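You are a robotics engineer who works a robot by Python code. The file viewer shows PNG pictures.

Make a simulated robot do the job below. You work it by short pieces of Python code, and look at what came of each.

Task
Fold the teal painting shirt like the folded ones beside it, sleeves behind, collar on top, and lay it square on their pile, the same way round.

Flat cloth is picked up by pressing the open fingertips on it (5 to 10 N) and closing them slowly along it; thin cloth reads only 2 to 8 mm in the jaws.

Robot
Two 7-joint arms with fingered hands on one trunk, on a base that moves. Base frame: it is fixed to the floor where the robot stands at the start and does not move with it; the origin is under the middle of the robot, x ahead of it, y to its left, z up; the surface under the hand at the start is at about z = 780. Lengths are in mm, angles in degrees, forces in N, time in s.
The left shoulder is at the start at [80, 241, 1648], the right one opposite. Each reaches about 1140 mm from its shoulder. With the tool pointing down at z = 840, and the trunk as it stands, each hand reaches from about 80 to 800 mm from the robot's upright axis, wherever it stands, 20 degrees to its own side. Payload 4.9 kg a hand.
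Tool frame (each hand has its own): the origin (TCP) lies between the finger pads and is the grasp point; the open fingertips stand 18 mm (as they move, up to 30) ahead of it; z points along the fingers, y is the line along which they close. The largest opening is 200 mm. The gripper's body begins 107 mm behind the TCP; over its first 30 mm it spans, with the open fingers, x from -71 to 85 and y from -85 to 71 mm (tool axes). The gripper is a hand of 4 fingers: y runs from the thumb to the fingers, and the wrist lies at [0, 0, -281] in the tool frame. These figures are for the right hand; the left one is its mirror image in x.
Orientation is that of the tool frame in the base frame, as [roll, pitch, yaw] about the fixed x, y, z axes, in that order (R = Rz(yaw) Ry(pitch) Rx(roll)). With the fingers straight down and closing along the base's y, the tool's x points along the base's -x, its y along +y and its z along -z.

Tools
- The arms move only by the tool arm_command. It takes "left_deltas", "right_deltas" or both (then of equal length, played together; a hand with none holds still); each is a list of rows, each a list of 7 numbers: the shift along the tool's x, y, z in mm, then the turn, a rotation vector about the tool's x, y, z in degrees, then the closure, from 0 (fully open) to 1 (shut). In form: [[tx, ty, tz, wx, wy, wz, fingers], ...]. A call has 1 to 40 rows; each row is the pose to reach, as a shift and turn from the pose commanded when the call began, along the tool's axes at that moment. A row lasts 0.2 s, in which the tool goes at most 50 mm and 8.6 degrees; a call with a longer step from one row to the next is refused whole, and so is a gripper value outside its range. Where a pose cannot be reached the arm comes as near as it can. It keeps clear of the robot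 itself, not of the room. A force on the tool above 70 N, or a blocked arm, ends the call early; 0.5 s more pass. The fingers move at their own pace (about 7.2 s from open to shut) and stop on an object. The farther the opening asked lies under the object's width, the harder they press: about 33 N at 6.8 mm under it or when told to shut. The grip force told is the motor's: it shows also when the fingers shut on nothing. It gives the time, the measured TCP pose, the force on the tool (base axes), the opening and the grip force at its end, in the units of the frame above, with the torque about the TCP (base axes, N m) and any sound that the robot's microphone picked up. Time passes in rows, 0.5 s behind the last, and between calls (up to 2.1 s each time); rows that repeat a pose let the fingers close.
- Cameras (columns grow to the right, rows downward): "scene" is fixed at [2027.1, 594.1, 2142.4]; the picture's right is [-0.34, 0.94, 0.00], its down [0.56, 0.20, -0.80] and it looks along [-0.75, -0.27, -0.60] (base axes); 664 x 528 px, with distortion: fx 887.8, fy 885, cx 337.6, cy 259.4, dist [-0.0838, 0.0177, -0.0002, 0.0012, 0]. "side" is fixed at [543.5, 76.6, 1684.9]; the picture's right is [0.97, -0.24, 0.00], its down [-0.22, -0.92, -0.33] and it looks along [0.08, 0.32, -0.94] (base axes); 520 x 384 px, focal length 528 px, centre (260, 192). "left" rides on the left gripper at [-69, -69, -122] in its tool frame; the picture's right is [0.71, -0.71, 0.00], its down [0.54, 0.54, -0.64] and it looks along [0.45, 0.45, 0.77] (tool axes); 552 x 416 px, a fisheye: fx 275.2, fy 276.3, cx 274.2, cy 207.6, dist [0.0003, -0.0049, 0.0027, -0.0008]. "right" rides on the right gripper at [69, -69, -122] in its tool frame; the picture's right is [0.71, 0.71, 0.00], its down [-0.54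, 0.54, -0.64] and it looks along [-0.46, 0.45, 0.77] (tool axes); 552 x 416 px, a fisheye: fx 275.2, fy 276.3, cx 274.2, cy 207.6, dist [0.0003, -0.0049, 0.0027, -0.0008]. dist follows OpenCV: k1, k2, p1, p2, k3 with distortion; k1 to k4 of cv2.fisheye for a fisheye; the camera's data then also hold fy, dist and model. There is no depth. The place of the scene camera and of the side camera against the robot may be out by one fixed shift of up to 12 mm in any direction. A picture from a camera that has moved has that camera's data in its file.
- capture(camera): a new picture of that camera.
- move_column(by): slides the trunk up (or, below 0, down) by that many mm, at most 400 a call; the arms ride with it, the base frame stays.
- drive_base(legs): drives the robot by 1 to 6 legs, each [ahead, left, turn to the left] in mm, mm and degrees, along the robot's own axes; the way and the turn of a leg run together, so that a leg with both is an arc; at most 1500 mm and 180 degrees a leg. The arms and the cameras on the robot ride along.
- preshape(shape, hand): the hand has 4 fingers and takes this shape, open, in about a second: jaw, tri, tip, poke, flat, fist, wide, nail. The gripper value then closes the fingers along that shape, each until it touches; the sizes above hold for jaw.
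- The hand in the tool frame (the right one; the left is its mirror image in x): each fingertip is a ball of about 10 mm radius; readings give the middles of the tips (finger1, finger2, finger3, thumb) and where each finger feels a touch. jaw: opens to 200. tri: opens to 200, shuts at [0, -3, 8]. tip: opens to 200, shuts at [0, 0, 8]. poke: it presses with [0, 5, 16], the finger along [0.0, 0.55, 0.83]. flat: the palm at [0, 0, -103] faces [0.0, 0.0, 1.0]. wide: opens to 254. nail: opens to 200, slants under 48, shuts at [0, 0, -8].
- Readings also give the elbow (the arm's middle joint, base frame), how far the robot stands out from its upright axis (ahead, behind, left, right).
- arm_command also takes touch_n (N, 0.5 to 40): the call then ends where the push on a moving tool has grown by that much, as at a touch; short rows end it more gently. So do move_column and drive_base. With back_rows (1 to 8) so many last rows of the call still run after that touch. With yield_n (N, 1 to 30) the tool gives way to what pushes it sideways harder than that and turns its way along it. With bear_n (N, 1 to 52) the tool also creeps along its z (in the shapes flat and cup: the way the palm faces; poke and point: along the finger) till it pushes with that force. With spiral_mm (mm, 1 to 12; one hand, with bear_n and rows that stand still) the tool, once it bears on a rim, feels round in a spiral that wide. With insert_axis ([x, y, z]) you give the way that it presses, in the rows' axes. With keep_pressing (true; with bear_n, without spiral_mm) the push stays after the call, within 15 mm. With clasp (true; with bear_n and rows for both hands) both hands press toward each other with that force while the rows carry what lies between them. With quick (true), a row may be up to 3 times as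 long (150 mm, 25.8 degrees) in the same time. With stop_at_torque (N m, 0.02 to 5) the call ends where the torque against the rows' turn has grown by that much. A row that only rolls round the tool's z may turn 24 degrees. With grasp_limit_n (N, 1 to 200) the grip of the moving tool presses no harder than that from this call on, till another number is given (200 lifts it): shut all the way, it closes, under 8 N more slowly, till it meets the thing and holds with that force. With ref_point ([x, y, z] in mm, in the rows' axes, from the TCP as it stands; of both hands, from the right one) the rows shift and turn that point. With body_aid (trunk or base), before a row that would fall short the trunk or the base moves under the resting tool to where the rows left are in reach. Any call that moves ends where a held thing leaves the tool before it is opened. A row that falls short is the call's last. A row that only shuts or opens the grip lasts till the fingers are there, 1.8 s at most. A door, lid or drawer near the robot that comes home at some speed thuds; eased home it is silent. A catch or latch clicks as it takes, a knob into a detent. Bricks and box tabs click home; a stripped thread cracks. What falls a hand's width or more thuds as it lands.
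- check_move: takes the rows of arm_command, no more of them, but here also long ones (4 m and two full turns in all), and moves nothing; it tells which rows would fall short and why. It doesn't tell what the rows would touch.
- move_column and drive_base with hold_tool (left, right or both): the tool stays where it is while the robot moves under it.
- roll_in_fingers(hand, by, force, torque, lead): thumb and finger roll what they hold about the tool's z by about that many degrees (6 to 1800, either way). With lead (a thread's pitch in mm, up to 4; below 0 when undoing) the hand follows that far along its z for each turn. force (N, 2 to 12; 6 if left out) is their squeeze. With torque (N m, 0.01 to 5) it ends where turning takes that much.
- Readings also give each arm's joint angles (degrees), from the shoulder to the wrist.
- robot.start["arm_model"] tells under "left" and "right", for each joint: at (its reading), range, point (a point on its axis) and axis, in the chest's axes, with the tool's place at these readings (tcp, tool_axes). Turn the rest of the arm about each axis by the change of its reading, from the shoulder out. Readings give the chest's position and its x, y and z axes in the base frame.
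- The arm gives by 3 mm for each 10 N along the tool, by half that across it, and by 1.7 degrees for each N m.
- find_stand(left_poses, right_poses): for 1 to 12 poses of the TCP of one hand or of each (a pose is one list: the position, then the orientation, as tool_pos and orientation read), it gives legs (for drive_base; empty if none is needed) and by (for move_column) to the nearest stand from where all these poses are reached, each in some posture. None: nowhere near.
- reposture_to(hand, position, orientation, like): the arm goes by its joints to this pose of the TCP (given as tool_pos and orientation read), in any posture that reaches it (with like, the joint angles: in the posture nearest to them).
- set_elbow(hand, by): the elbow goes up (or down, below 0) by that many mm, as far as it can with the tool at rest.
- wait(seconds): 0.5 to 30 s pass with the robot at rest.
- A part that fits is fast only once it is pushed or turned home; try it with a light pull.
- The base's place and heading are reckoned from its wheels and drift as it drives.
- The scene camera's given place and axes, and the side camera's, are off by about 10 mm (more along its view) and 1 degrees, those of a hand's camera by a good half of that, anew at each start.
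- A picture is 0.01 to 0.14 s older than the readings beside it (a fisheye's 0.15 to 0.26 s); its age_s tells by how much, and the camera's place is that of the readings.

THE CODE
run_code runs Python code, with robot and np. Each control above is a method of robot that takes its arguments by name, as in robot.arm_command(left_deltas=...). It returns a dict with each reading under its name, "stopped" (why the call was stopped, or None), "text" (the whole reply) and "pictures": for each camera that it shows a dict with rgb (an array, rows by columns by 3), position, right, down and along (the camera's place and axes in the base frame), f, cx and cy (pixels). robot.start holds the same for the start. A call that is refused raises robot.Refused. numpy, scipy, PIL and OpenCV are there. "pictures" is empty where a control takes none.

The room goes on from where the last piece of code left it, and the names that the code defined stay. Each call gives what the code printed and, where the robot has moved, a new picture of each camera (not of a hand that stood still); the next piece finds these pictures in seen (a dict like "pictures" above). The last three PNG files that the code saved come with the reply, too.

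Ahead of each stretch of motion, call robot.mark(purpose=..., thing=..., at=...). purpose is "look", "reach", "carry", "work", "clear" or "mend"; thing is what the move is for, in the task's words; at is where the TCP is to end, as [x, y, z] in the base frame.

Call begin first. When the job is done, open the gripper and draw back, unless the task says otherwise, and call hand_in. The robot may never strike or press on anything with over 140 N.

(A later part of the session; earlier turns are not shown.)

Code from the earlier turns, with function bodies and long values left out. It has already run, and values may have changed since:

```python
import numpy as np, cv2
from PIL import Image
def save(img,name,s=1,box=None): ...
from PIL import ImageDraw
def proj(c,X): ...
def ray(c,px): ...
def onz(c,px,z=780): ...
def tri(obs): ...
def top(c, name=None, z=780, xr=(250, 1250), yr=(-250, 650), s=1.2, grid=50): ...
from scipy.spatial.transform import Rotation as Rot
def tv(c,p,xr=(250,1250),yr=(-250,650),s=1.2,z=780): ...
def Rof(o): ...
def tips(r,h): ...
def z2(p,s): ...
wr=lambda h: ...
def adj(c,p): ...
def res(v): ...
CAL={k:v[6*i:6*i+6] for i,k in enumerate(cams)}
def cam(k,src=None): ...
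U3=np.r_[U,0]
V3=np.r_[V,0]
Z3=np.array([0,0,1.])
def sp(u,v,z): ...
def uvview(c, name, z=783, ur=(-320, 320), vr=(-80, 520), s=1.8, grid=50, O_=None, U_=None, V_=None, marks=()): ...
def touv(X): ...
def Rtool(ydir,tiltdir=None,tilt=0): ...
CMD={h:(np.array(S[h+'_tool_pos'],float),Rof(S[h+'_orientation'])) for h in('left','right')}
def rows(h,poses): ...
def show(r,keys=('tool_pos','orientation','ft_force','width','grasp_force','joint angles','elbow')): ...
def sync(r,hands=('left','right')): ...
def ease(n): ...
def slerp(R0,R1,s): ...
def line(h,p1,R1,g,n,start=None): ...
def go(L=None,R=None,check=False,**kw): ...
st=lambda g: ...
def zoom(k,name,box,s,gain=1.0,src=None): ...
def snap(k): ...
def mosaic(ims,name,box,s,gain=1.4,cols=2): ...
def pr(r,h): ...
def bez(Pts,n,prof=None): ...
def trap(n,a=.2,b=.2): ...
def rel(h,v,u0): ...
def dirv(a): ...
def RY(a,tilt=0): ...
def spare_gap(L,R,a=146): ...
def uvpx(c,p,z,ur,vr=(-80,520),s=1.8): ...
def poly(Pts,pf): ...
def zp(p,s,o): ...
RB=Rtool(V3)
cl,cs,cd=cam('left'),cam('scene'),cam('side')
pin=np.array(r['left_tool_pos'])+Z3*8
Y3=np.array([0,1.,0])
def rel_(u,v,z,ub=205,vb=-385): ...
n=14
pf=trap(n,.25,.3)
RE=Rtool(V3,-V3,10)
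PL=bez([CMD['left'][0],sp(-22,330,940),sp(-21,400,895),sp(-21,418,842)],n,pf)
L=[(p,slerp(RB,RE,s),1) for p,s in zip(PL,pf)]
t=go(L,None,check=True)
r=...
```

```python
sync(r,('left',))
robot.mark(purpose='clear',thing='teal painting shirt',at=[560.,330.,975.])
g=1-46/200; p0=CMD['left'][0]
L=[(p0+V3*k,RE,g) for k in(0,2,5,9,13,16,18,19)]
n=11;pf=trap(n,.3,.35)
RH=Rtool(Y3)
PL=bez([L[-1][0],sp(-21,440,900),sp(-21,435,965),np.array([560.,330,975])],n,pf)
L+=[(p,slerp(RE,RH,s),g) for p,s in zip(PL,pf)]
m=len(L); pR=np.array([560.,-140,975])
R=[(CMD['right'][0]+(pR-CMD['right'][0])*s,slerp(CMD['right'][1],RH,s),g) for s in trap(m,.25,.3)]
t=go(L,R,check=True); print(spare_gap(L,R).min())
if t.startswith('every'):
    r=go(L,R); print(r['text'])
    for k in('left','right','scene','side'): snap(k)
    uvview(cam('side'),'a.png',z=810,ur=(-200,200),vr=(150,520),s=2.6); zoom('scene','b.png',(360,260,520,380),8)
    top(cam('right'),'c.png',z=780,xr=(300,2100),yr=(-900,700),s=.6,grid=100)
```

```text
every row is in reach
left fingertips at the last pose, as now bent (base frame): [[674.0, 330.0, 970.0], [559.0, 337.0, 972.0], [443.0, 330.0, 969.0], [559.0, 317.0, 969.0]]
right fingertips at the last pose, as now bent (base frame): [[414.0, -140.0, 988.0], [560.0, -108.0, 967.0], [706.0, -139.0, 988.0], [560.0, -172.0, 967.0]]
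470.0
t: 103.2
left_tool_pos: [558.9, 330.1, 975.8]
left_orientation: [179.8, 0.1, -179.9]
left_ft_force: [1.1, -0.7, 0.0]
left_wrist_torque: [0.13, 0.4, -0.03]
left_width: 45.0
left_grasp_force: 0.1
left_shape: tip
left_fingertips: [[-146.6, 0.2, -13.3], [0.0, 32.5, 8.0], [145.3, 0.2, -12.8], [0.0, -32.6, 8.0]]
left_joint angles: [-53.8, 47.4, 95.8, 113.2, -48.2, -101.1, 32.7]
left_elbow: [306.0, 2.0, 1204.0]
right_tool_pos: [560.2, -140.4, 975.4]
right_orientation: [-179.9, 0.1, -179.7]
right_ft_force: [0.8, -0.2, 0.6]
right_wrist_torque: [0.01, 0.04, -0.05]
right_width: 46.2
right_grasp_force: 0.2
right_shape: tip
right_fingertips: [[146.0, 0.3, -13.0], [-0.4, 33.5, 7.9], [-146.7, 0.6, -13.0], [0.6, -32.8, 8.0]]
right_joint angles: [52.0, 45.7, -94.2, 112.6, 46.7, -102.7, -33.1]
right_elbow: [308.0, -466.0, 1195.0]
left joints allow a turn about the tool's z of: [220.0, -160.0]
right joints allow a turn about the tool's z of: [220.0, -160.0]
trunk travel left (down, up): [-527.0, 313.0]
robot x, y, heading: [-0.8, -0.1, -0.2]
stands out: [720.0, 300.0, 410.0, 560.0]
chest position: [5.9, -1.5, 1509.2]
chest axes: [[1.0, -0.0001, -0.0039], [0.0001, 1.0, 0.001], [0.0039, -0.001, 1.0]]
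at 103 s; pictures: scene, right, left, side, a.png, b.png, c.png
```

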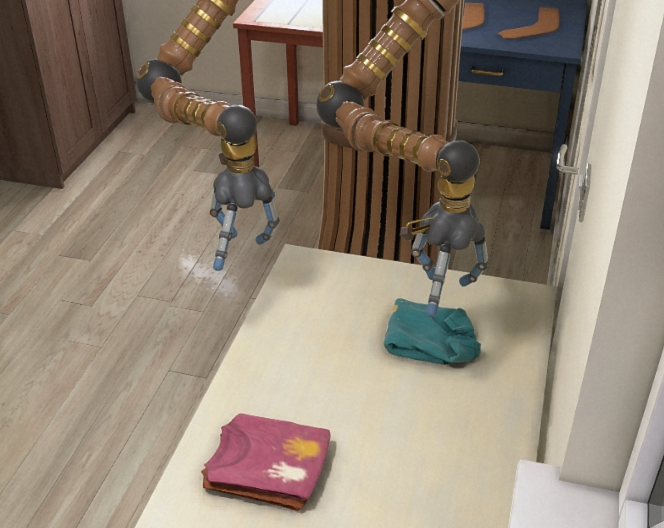

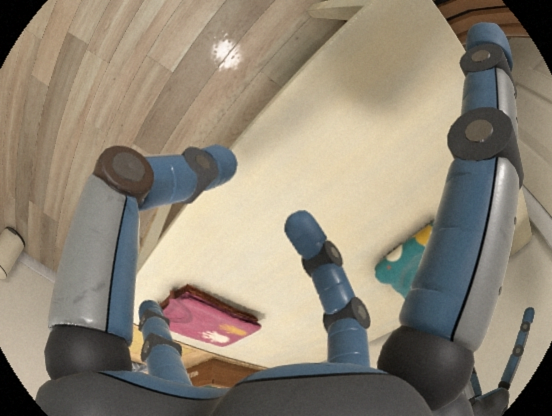

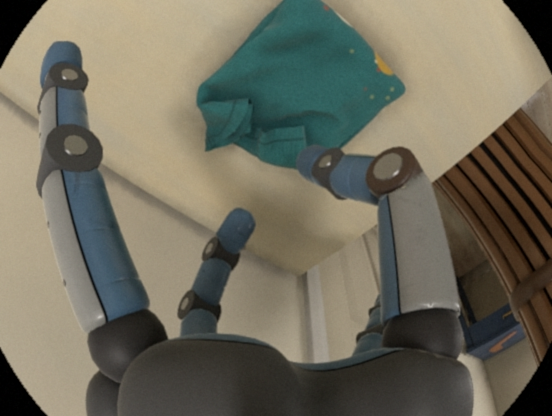

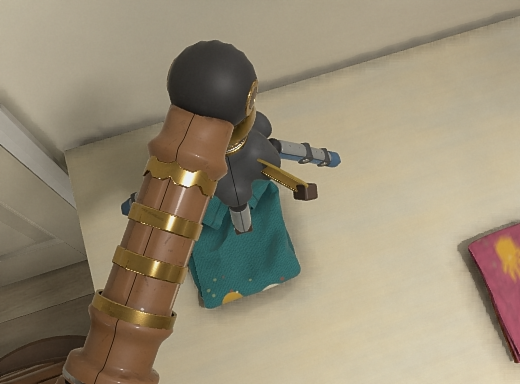

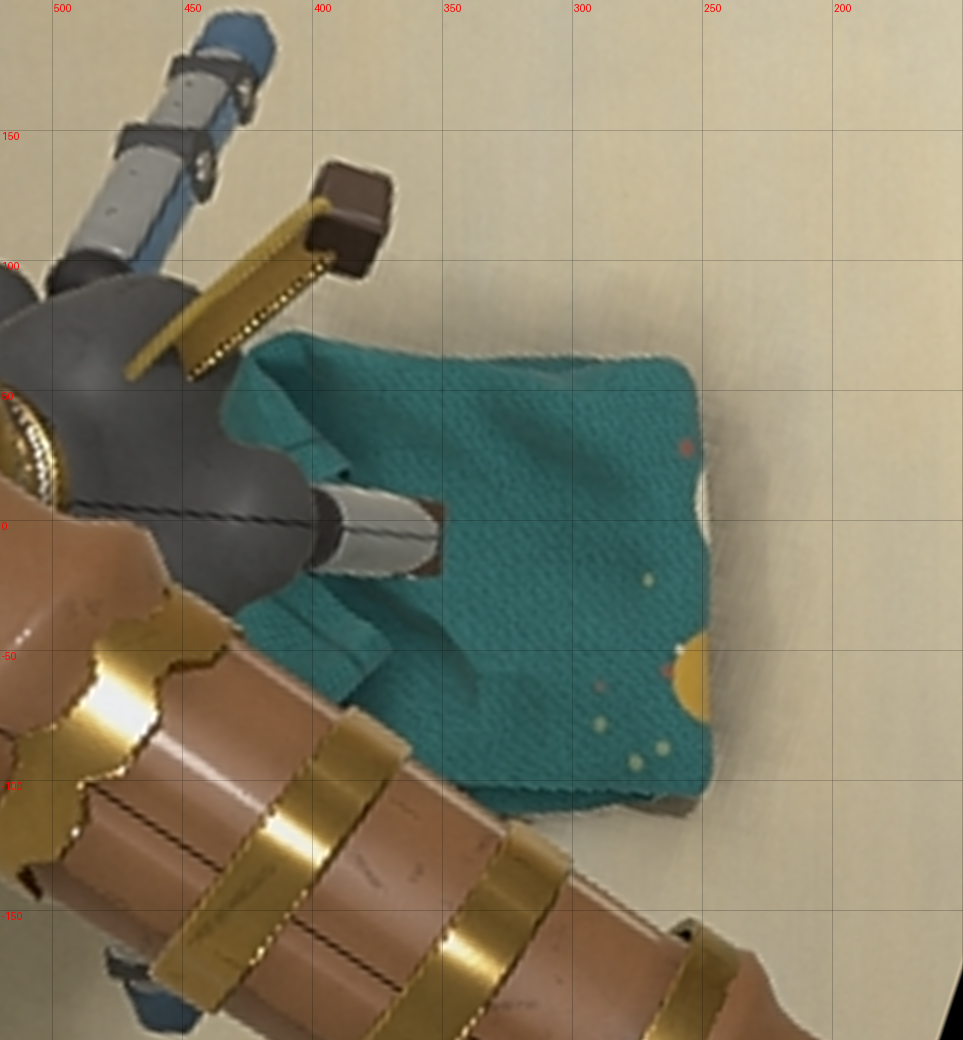

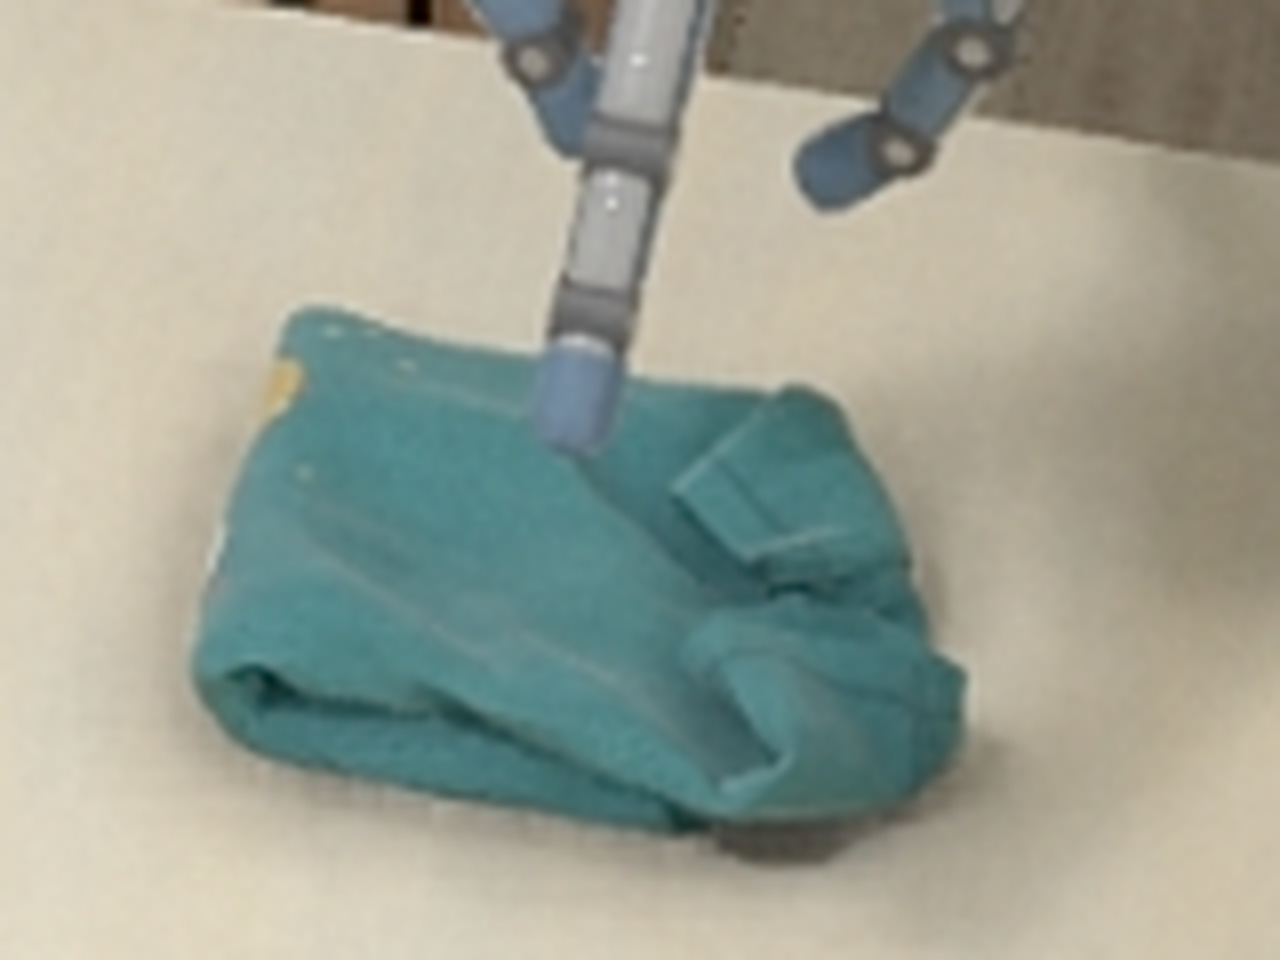

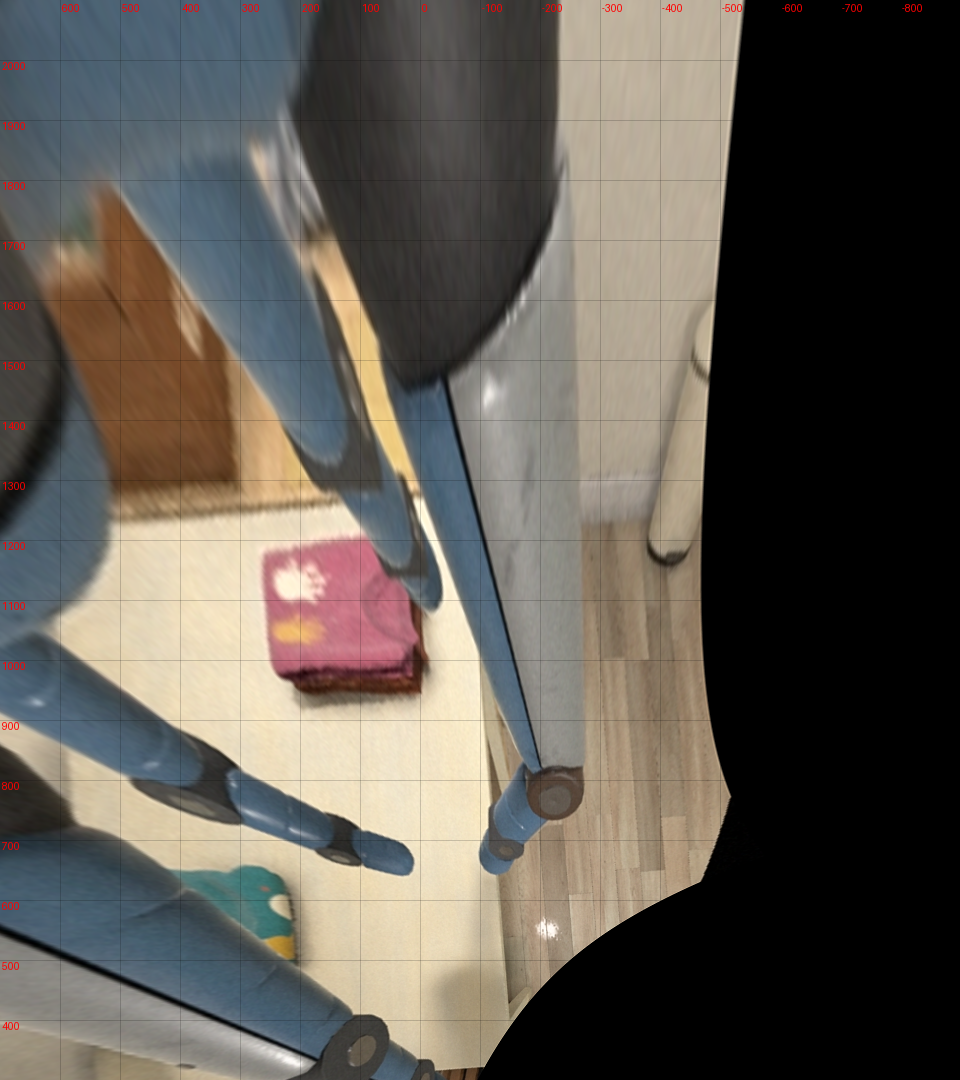

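```python
OLD=dict(seen)
def leg(a,b):
    d=np.array(b[:2])-a[:2]; th=np.radians(b[2]-a[2]); h=np.radians(a[2])+th/2
    k=1 if abs(th)<1e-6 else (th/2)/np.sin(th/2)
    return [float(k*(d[0]*np.cos(h)+d[1]*np.sin(h))),float(k*(-d[0]*np.sin(h)+d[1]*np.cos(h))),float(np.degrees(th))]
goal=sp(255,-395,0)
W=[np.array(r['robot x, y, heading'],float),np.array([-10,-370,8.]),np.array([360,-570,45.]),np.array([goal[0],goal[1],94.4])]
legs=[leg(a,b) for a,b in zip(W[:-1],W[1:])]; print(goal,np.round(legs))
robot.mark(purpose='reach',thing='teal painting shirt',at=list(map(float,sp(-75,165,975))))
r=robot.drive_base(legs=legs); print(r['text']); sync(r)
```

```text
[ 883.6 -418.9    0. ] [[ -34. -369.    8.]
 [ 246. -350.   37.]
 [ 334. -453.   49.]]
t: 111.3
left_tool_pos: [501.1, 103.9, 975.5]
left_orientation: [179.8, 0.1, -84.5]
left_ft_force: [0.1, 0.4, -1.1]
left_wrist_torque: [0.09, 0.09, -0.05]
left_width: 45.0
left_grasp_force: 0.1
left_shape: tip
left_fingertips: [[-146.6, 0.2, -13.3], [0.0, 32.5, 8.0], [145.3, 0.2, -12.8], [0.0, -32.6, 8.0]]
left_joint angles: [-53.7, 47.5, 95.8, 113.1, -48.2, -101.1, 32.8]
left_elbow: [851.0, -118.0, 1204.0]
right_tool_pos: [968.8, 148.7, 974.8]
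right_orientation: [179.7, -0.2, -84.4]
right_ft_force: [1.3, 0.2, 1.8]
right_wrist_torque: [-0.07, 0.27, -0.05]
right_width: 46.2
right_grasp_force: 0.1
right_shape: tip
right_fingertips: [[146.0, 0.3, -13.0], [-0.4, 33.5, 7.9], [-146.7, 0.6, -13.0], [0.6, -32.8, 8.0]]
right_joint angles: [52.0, 45.7, -94.0, 112.4, 47.1, -102.6, -33.3]
right_elbow: [1317.0, -73.0, 1195.0]
trunk travel left (down, up): [-527.0, 313.0]
robot x, y, heading: [881.5, -423.0, 95.3]
stands out: [720.0, 300.0, 410.0, 560.0]
chest position: [883.0, -416.2, 1509.2]
chest axes: [[-0.0936, 0.9956, -0.0044], [-0.9956, -0.0936, 0.0013], [0.0008, 0.0045, 1.0]]
at 111 s; pictures: scene, right, left, side
```

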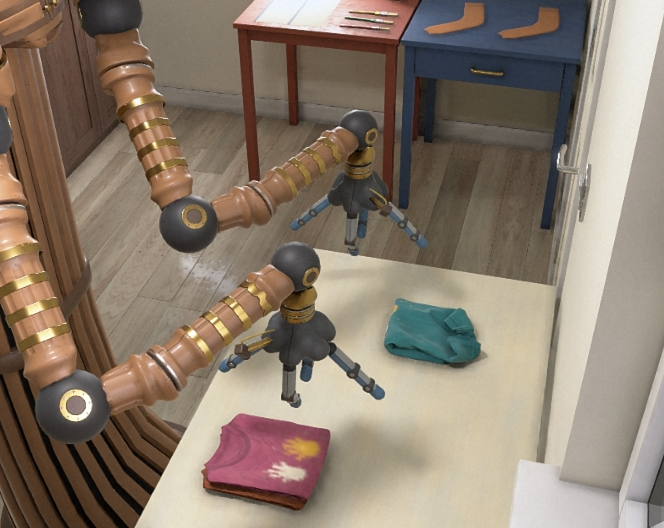

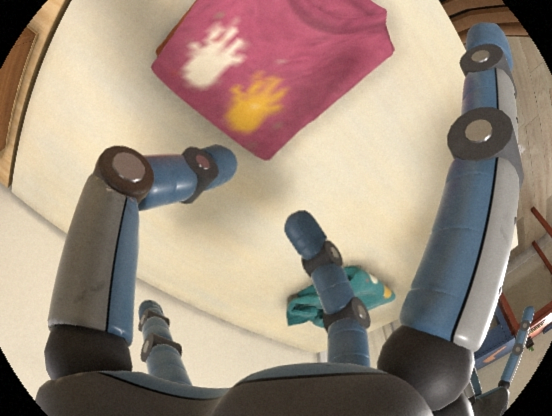

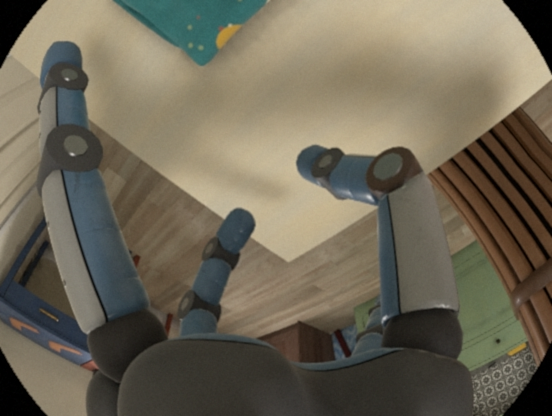

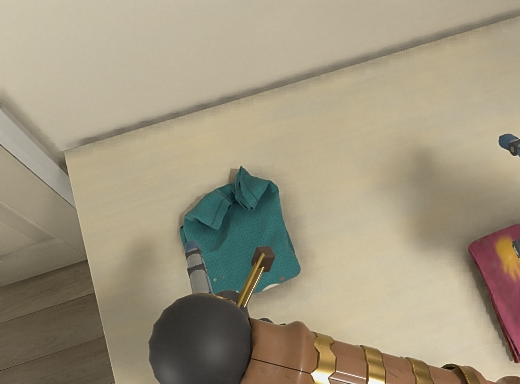

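```python
def overlay(k,name,box,s,X):
    I=Image.fromarray(np.asarray(seen[k]['rgb']).astype(np.uint8)).crop(box); I=I.resize((int(I.width*s),int(I.height*s)),Image.LANCZOS); D=ImageDraw.Draw(I)
    for i,p in enumerate(proj(cam(k),np.array(X))):
        x,y=(p-box[:2]+.5)*s-.5; D.ellipse([x-3,y-3,x+3,y+3],fill=(255,0,0)); D.text((x+5,y),f'{i}:{x:.0f},{y:.0f}',fill=(255,255,0))
    I.save(name)
def hpts(r,h): return list(tips(r,h))+[np.array(r[h+'_tool_pos'])+Rof(r[h+'_orientation'])@[0,0,-281]]
XX=hpts(r,'left')+hpts(r,'right')
overlay('scene','a.png',np.array([200,90,460,420]),4,XX); overlay('side','b.png',np.array([120,100,520,384]),3.3,XX)
uvview(cam('right'),'c.png',z=818,ur=(300,560),vr=(-30,270),s=3.5,grid=20)
```

```text
at 111 s; pictures: a.png, b.png, c.png
```

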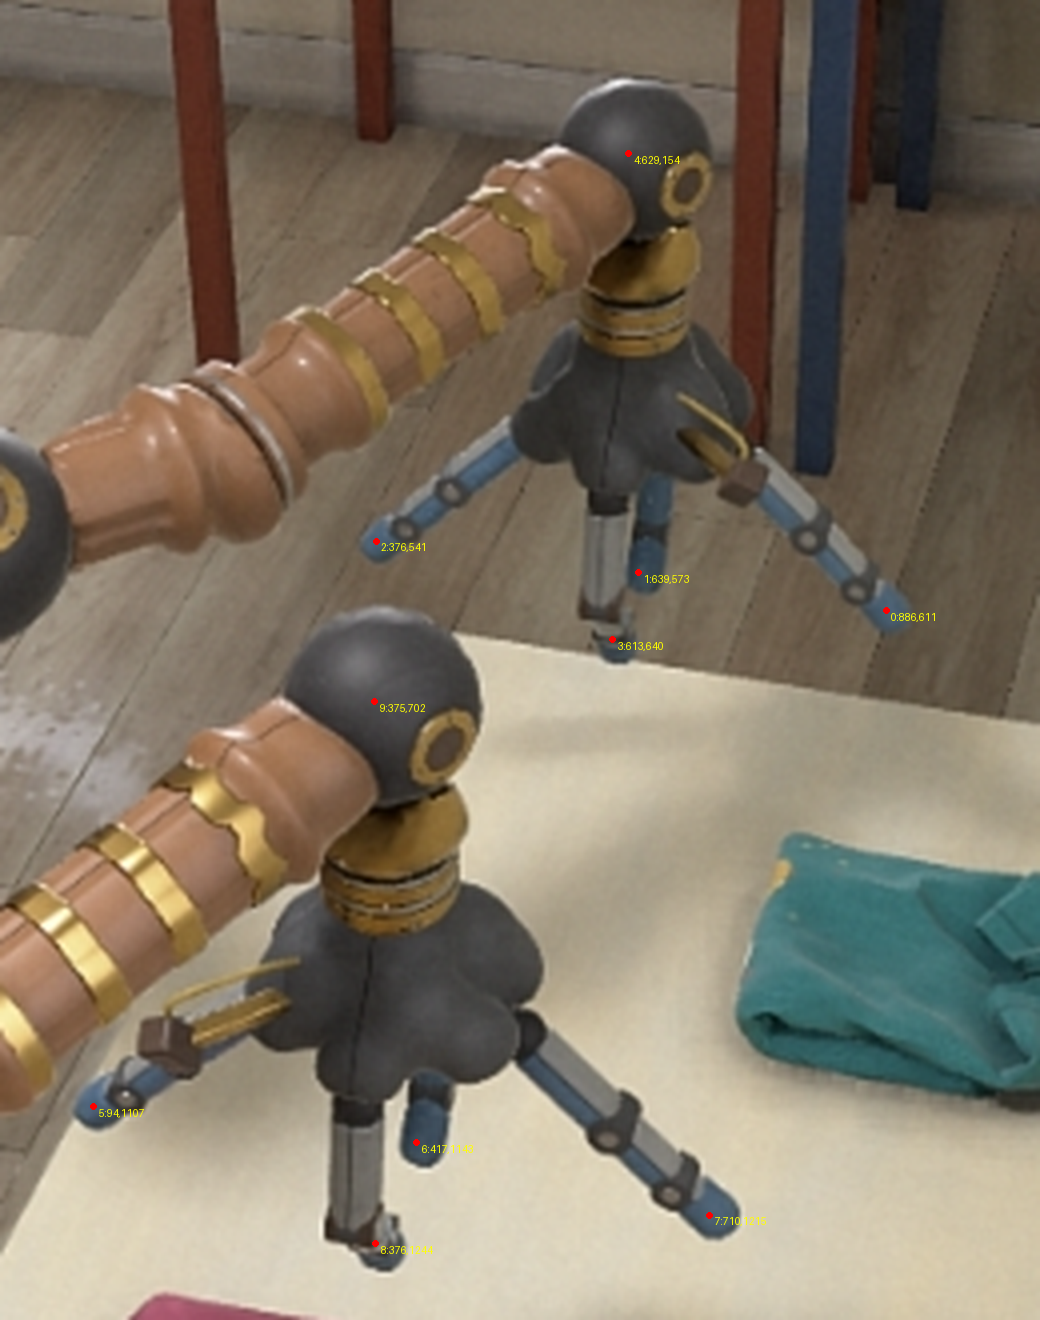

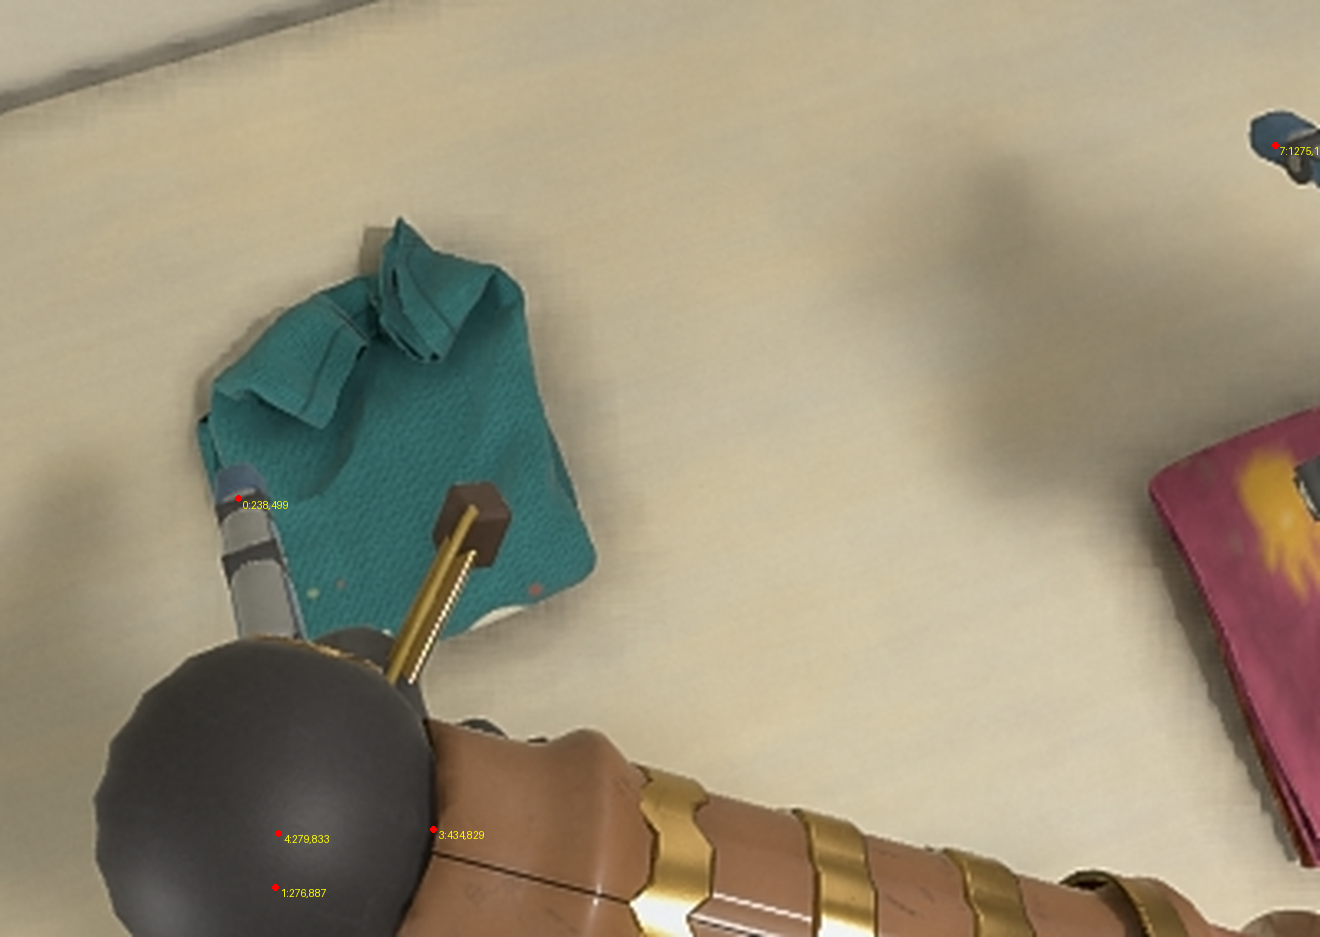

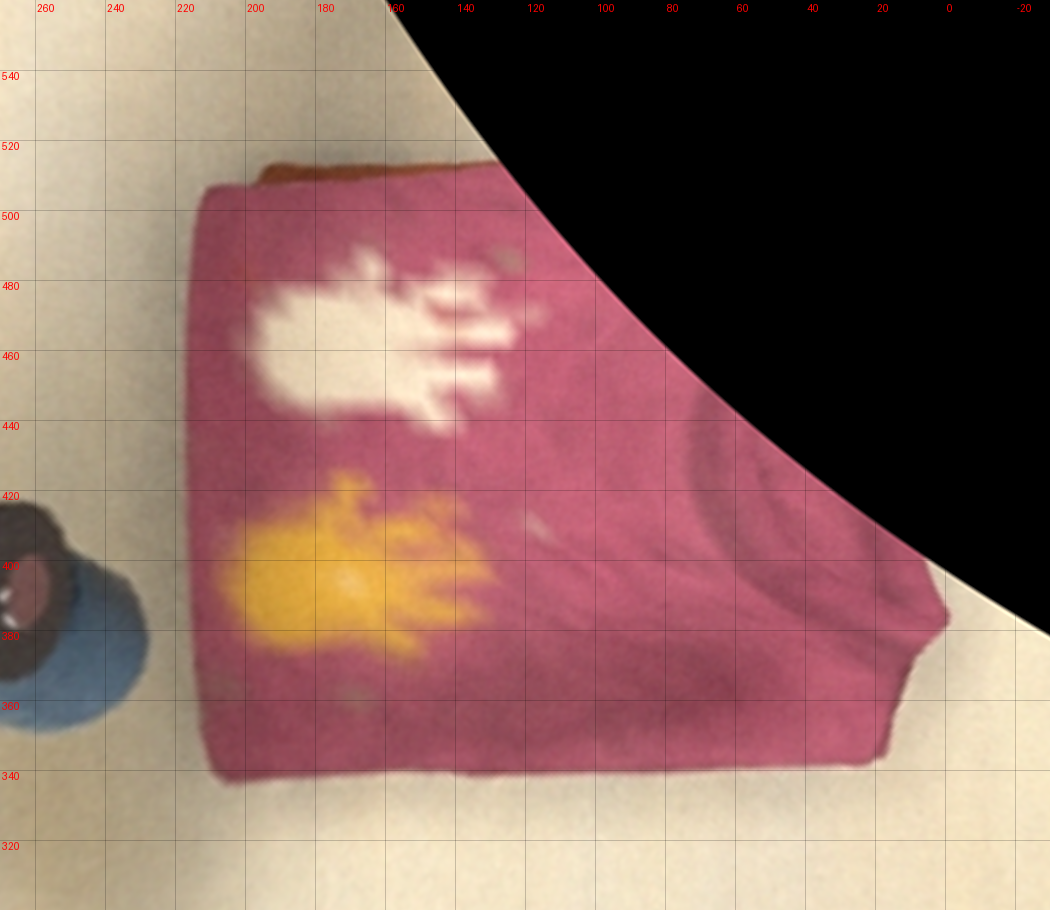

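```python
DR=np.array([-0.5,3.7,0])
def spT(u,v,z): return sp(u,v,z)-DR
def cam(k,src=None):
    c=adj((src or seen)[k],CAL[k])
    if k in('left','right') and src is None: c['position']=c['position']+DR
    return c
cs0,cd0,cl0=cam('scene',OLD),cam('side',OLD),cam('left',OLD)
f=lambda p:uvpx(cd0,p,810,(-200,200),(150,520),2.6)
for n_,a,b in [('dot1',(662,748),(333,330)),('dot2',(635,763),(372,328)),('dot3',(599,724),(406,365)),('dot4',(648,580),(304,470))]:
    X,e=tri([(cd0,f(a)),(cs0,zp(b,8,(360,260)))]); print(n_,touv(X),e)
X,e=tri([(cd0,f((686,448))),(cl0,(325.5,3))]); print('red',touv(X),e)
cs=cam('scene')
def onu(c,px,u):
    o,d=ray(c,px); return touv(o+d*((sp(u,0,0)-o)@U3)/(d@U3))
for n_,p in [('hole',(255,685)),('hole top',(245,667)),('hole bottom',(262,708)),('nose',(195,665)),('under',(270,757)),('gap 40 on',(340,705)),('under2',(400,785))]:
    print(n_,[onu(cs0,zp(p,8,(360,260)),u) for u in(55,62)])
zoom('scene','a.png',(375,290,445,370),14,1.2); zoom('left','b.png',(100,0,290,90),7,1.4); zoom('right','c.png',(275,250,410,340),9,1.4)
```

```text
dot1 [-87.4 264.6 814.1] [array([0.1, 0.1]), array([0.1, 0. ])]
dot2 [-93.2 275.1 812.4] [array([0.1, 0.1]), array([0.1, 0. ])]
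dot3 [-78.2 288.5 813.6] [array([0.2, 0.3]), array([ 0.2, -0. ])]
dot4 [-23.1 269.6 815.6] [array([0.1, 0.1]), array([0.1, 0. ])]
red [ 27.6 254.9 816.9] [array([0.3, 0.1]), array([0.2, 0.5])]
hole [array([ 55. , 272.6, 803.5]), array([ 62. , 273.9, 810.1])]
hole top [array([ 55. , 269.6, 809.5]), array([ 62. , 270.9, 816.1])]
hole bottom [array([ 55. , 274.9, 795.3]), array([ 62. , 276.2, 801.9])]
nose [array([ 55. , 255.5, 807. ]), array([ 62. , 256.9, 813.6])]
under [array([ 55. , 277.8, 777.2]), array([ 62., 279., 784.])]
gap 40 on [array([ 55. , 296.7, 801.6]), array([ 62. , 297.8, 808.2])]
under2 [array([ 55. , 314.7, 775.4]), array([ 62. , 315.8, 782.1])]
at 111 s; pictures: a.png, b.png, c.png
```

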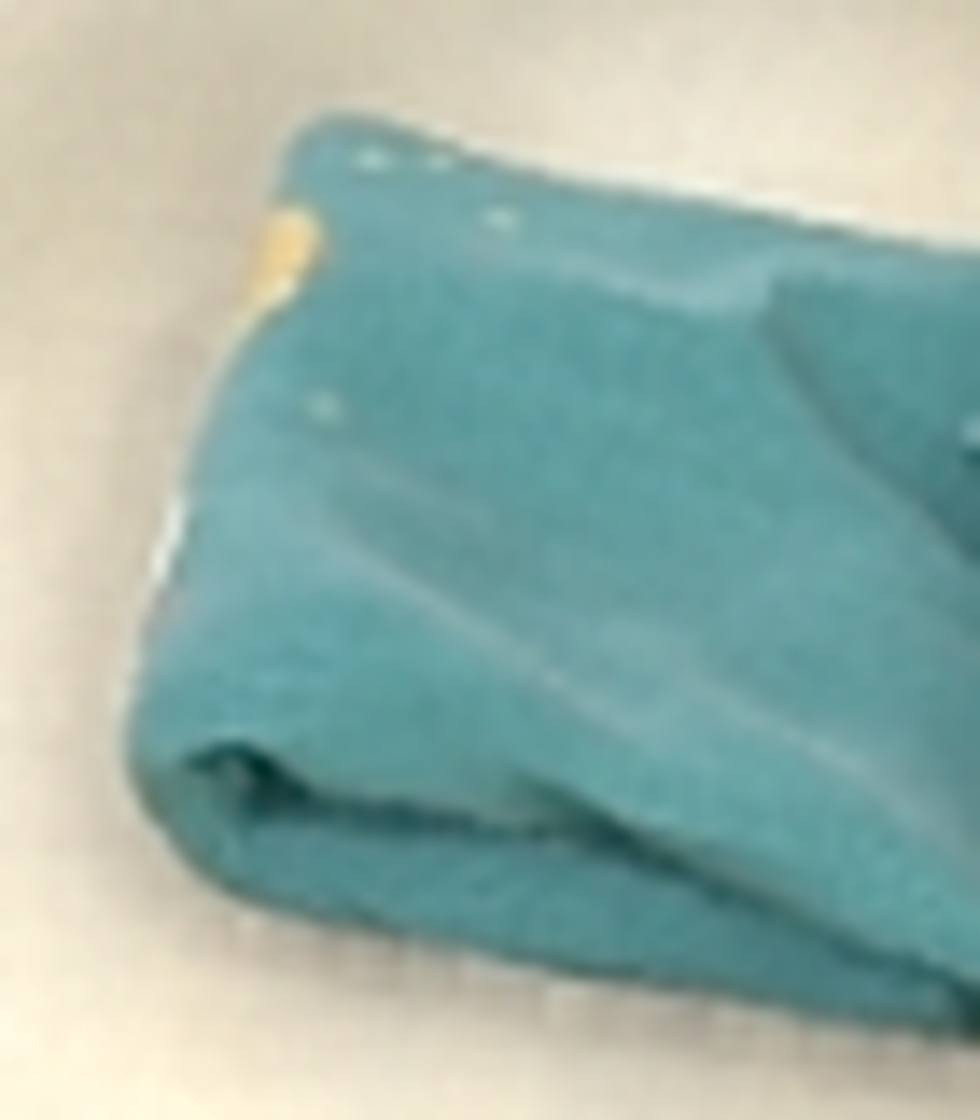

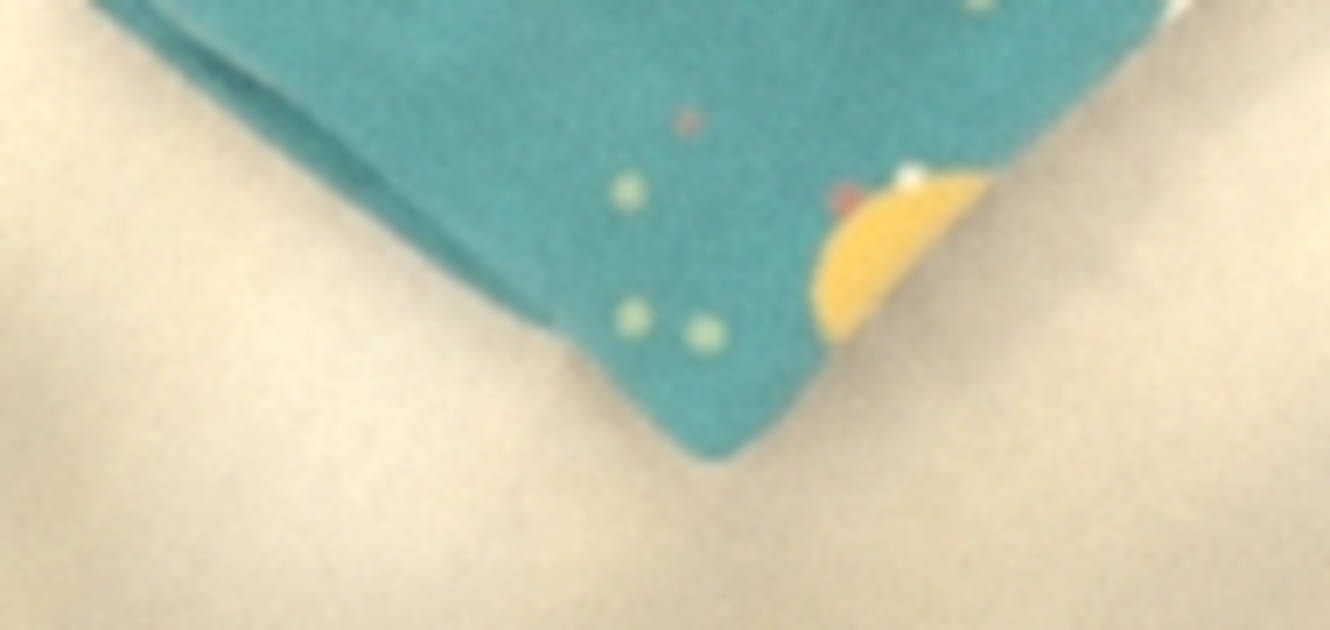

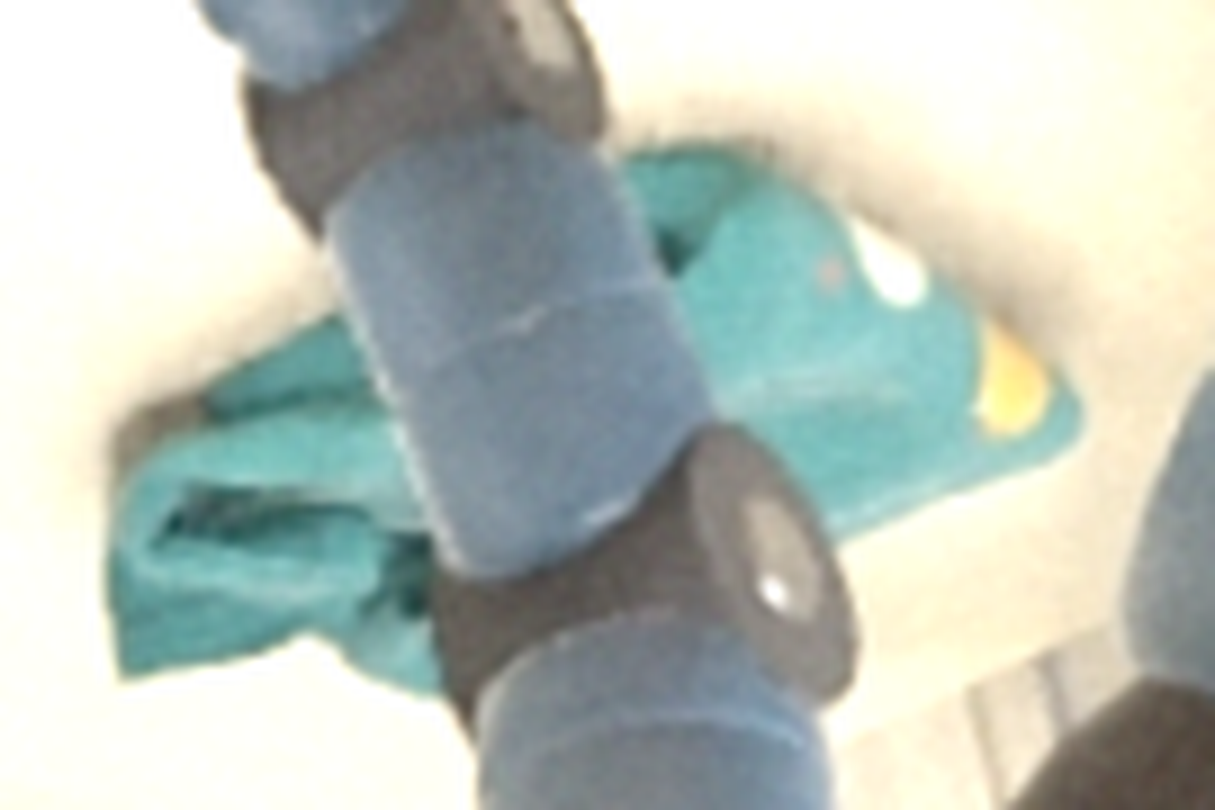

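```python
def Rz(a): return Rot.from_rotvec(Z3*np.radians(a)).as_matrix()
def RC(h,tilt=50,yaw=12,roll=0):
    sg=1 if h=='left' else -1
    return Rot.from_rotvec(-U3*np.radians(roll)).as_matrix()@Rz(sg*yaw)@Rtool(-U3,sg*U3,tilt)
def fromball(h,b,R,w): return spT(*b)-R@np.array([0,(1 if h=='left' else -1)*(10+w/2),8])
wC=44; gC=1-wC/200
RL,RR=RC('left'),RC('right')
hL=fromball('left',(-130,267,799),RL,wC); hR=fromball('right',(87,271,804),RR,wC)
iL=fromball('left',(-95,267,799),RL,wC); iR=fromball('right',(51,271,804),RR,wC)
print(touv(hL),touv(hR),touv(iL),touv(iR))
n=18;pf=trap(n,.25,.35); rr=np.minimum(1,trap(n,.2,.2)*1.1)
L=[(p,slerp(CMD['left'][1],RL,s),gC) for p,s in zip(bez([CMD['left'][0],hL+Z3*130-U3*25-V3*20,hL+Z3*40-U3*15,hL],n,pf),rr)]
R=[(p,slerp(CMD['right'][1],RR,s),gC) for p,s in zip(bez([CMD['right'][0],hR+Z3*140+U3*90-V3*20,hR+Z3*40+U3*15,hR],n,pf),rr)]
c=(iL+iR)/2
def pair(cen,roll=0,yaw=12): return (cen+(iL-c),RC('left',50,yaw,roll),1),(cen+(iR-c),RC('right',50,yaw,roll),1)
ex=[pair(c),pair(c+Z3*230+V3*40),pair(spT(430,0,1070)),pair(spT(425,205,852),20)]
go(L+[e[0] for e in ex],R+[e[1] for e in ex],check=True)
robot.mark(purpose='reach',thing='teal painting shirt',at=list(map(float,iL)))
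t=go(L,R,check=True); print(spare_gap(L,R))
if t.startswith('every'):
    r=go(L,R); show(r)
    for k in('left','right','scene','side'): snap(k)
    mosaic([seen['left']['rgb'],seen['right']['rgb']],'a.png',(120,70,420,330),2.6,1.3)
    zoom('side','b.png',(130,170,380,384),5,1.4); zoom('scene','c.png',(320,220,520,400),6)
    print([touv(x+DR) for x in tips(r,'left')],[touv(x+DR) for x in tips(r,'right')])
```

```text
[-115.7  266.3  828.7] [ 73.1 270.3 833.7] [-80.7 266.3 828.7] [ 37.1 270.3 833.7]
every row is in reach
left fingertips at the last pose, as now bent (base frame): [[899.0, 313.0, 810.0], [935.0, 167.0, 823.0], [979.0, 51.0, 907.0], [975.0, 195.0, 867.0]]
right fingertips at the last pose, as now bent (base frame): [[1056.0, 60.0, 912.0], [1038.0, 205.0, 872.0], [1096.0, 333.0, 815.0], [1082.0, 183.0, 828.0]]
every row is in reach
left fingertips at the last pose, as now bent (base frame): [[413.0, 349.0, 837.0], [449.0, 207.0, 798.0], [495.0, 70.0, 837.0], [489.0, 219.0, 849.0]]
right fingertips at the last pose, as now bent (base frame): [[642.0, 84.0, 842.0], [624.0, 233.0, 854.0], [680.0, 373.0, 842.0], [666.0, 228.0, 803.0]]
[468. 460. 447. 428. 405. 381. 355. 329. 302. 275. 247. 219. 194. 175. 160. 152. 148. 146.]
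t 116.1 stopped None
left tool_pos: [463.1, 211.2, 829.2] | orientation: [-130.0, 0.0, -73.8] | ft_force: [-0.7, -0.5, 0.1] | width: 43.3 | grasp_force: 0.1 | joint angles: [-1.2, 53.3, 102.6, 53.0, -35.7, -101.6, 32.7] | elbow: [568.0, -17.0, 1235.0]
right tool_pos: [651.0, 229.7, 834.0] | orientation: [130.0, 0.0, -97.7] | ft_force: [1.2, -1.6, 1.9] | width: 44.2 | grasp_force: 0.0 | joint angles: [22.5, 28.7, -71.1, 68.9, 67.8, -43.6, -56.5] | elbow: [1143.0, -93.0, 1124.0]
[array([-156.5,  410.5,  837.6]), array([-130. ,  265.7,  799.9]), array([-96.4, 124.8, 837.3]), array([-91. , 274.2, 848.9])] [array([ 49.5, 131.2, 841. ]), array([ 47. , 278.1, 853. ]), array([110.9, 410.8, 841.2]), array([ 85.9, 269.8, 804.3])]
at 116 s; pictures: scene, right, left, side, a.png, b.png, c.png
```

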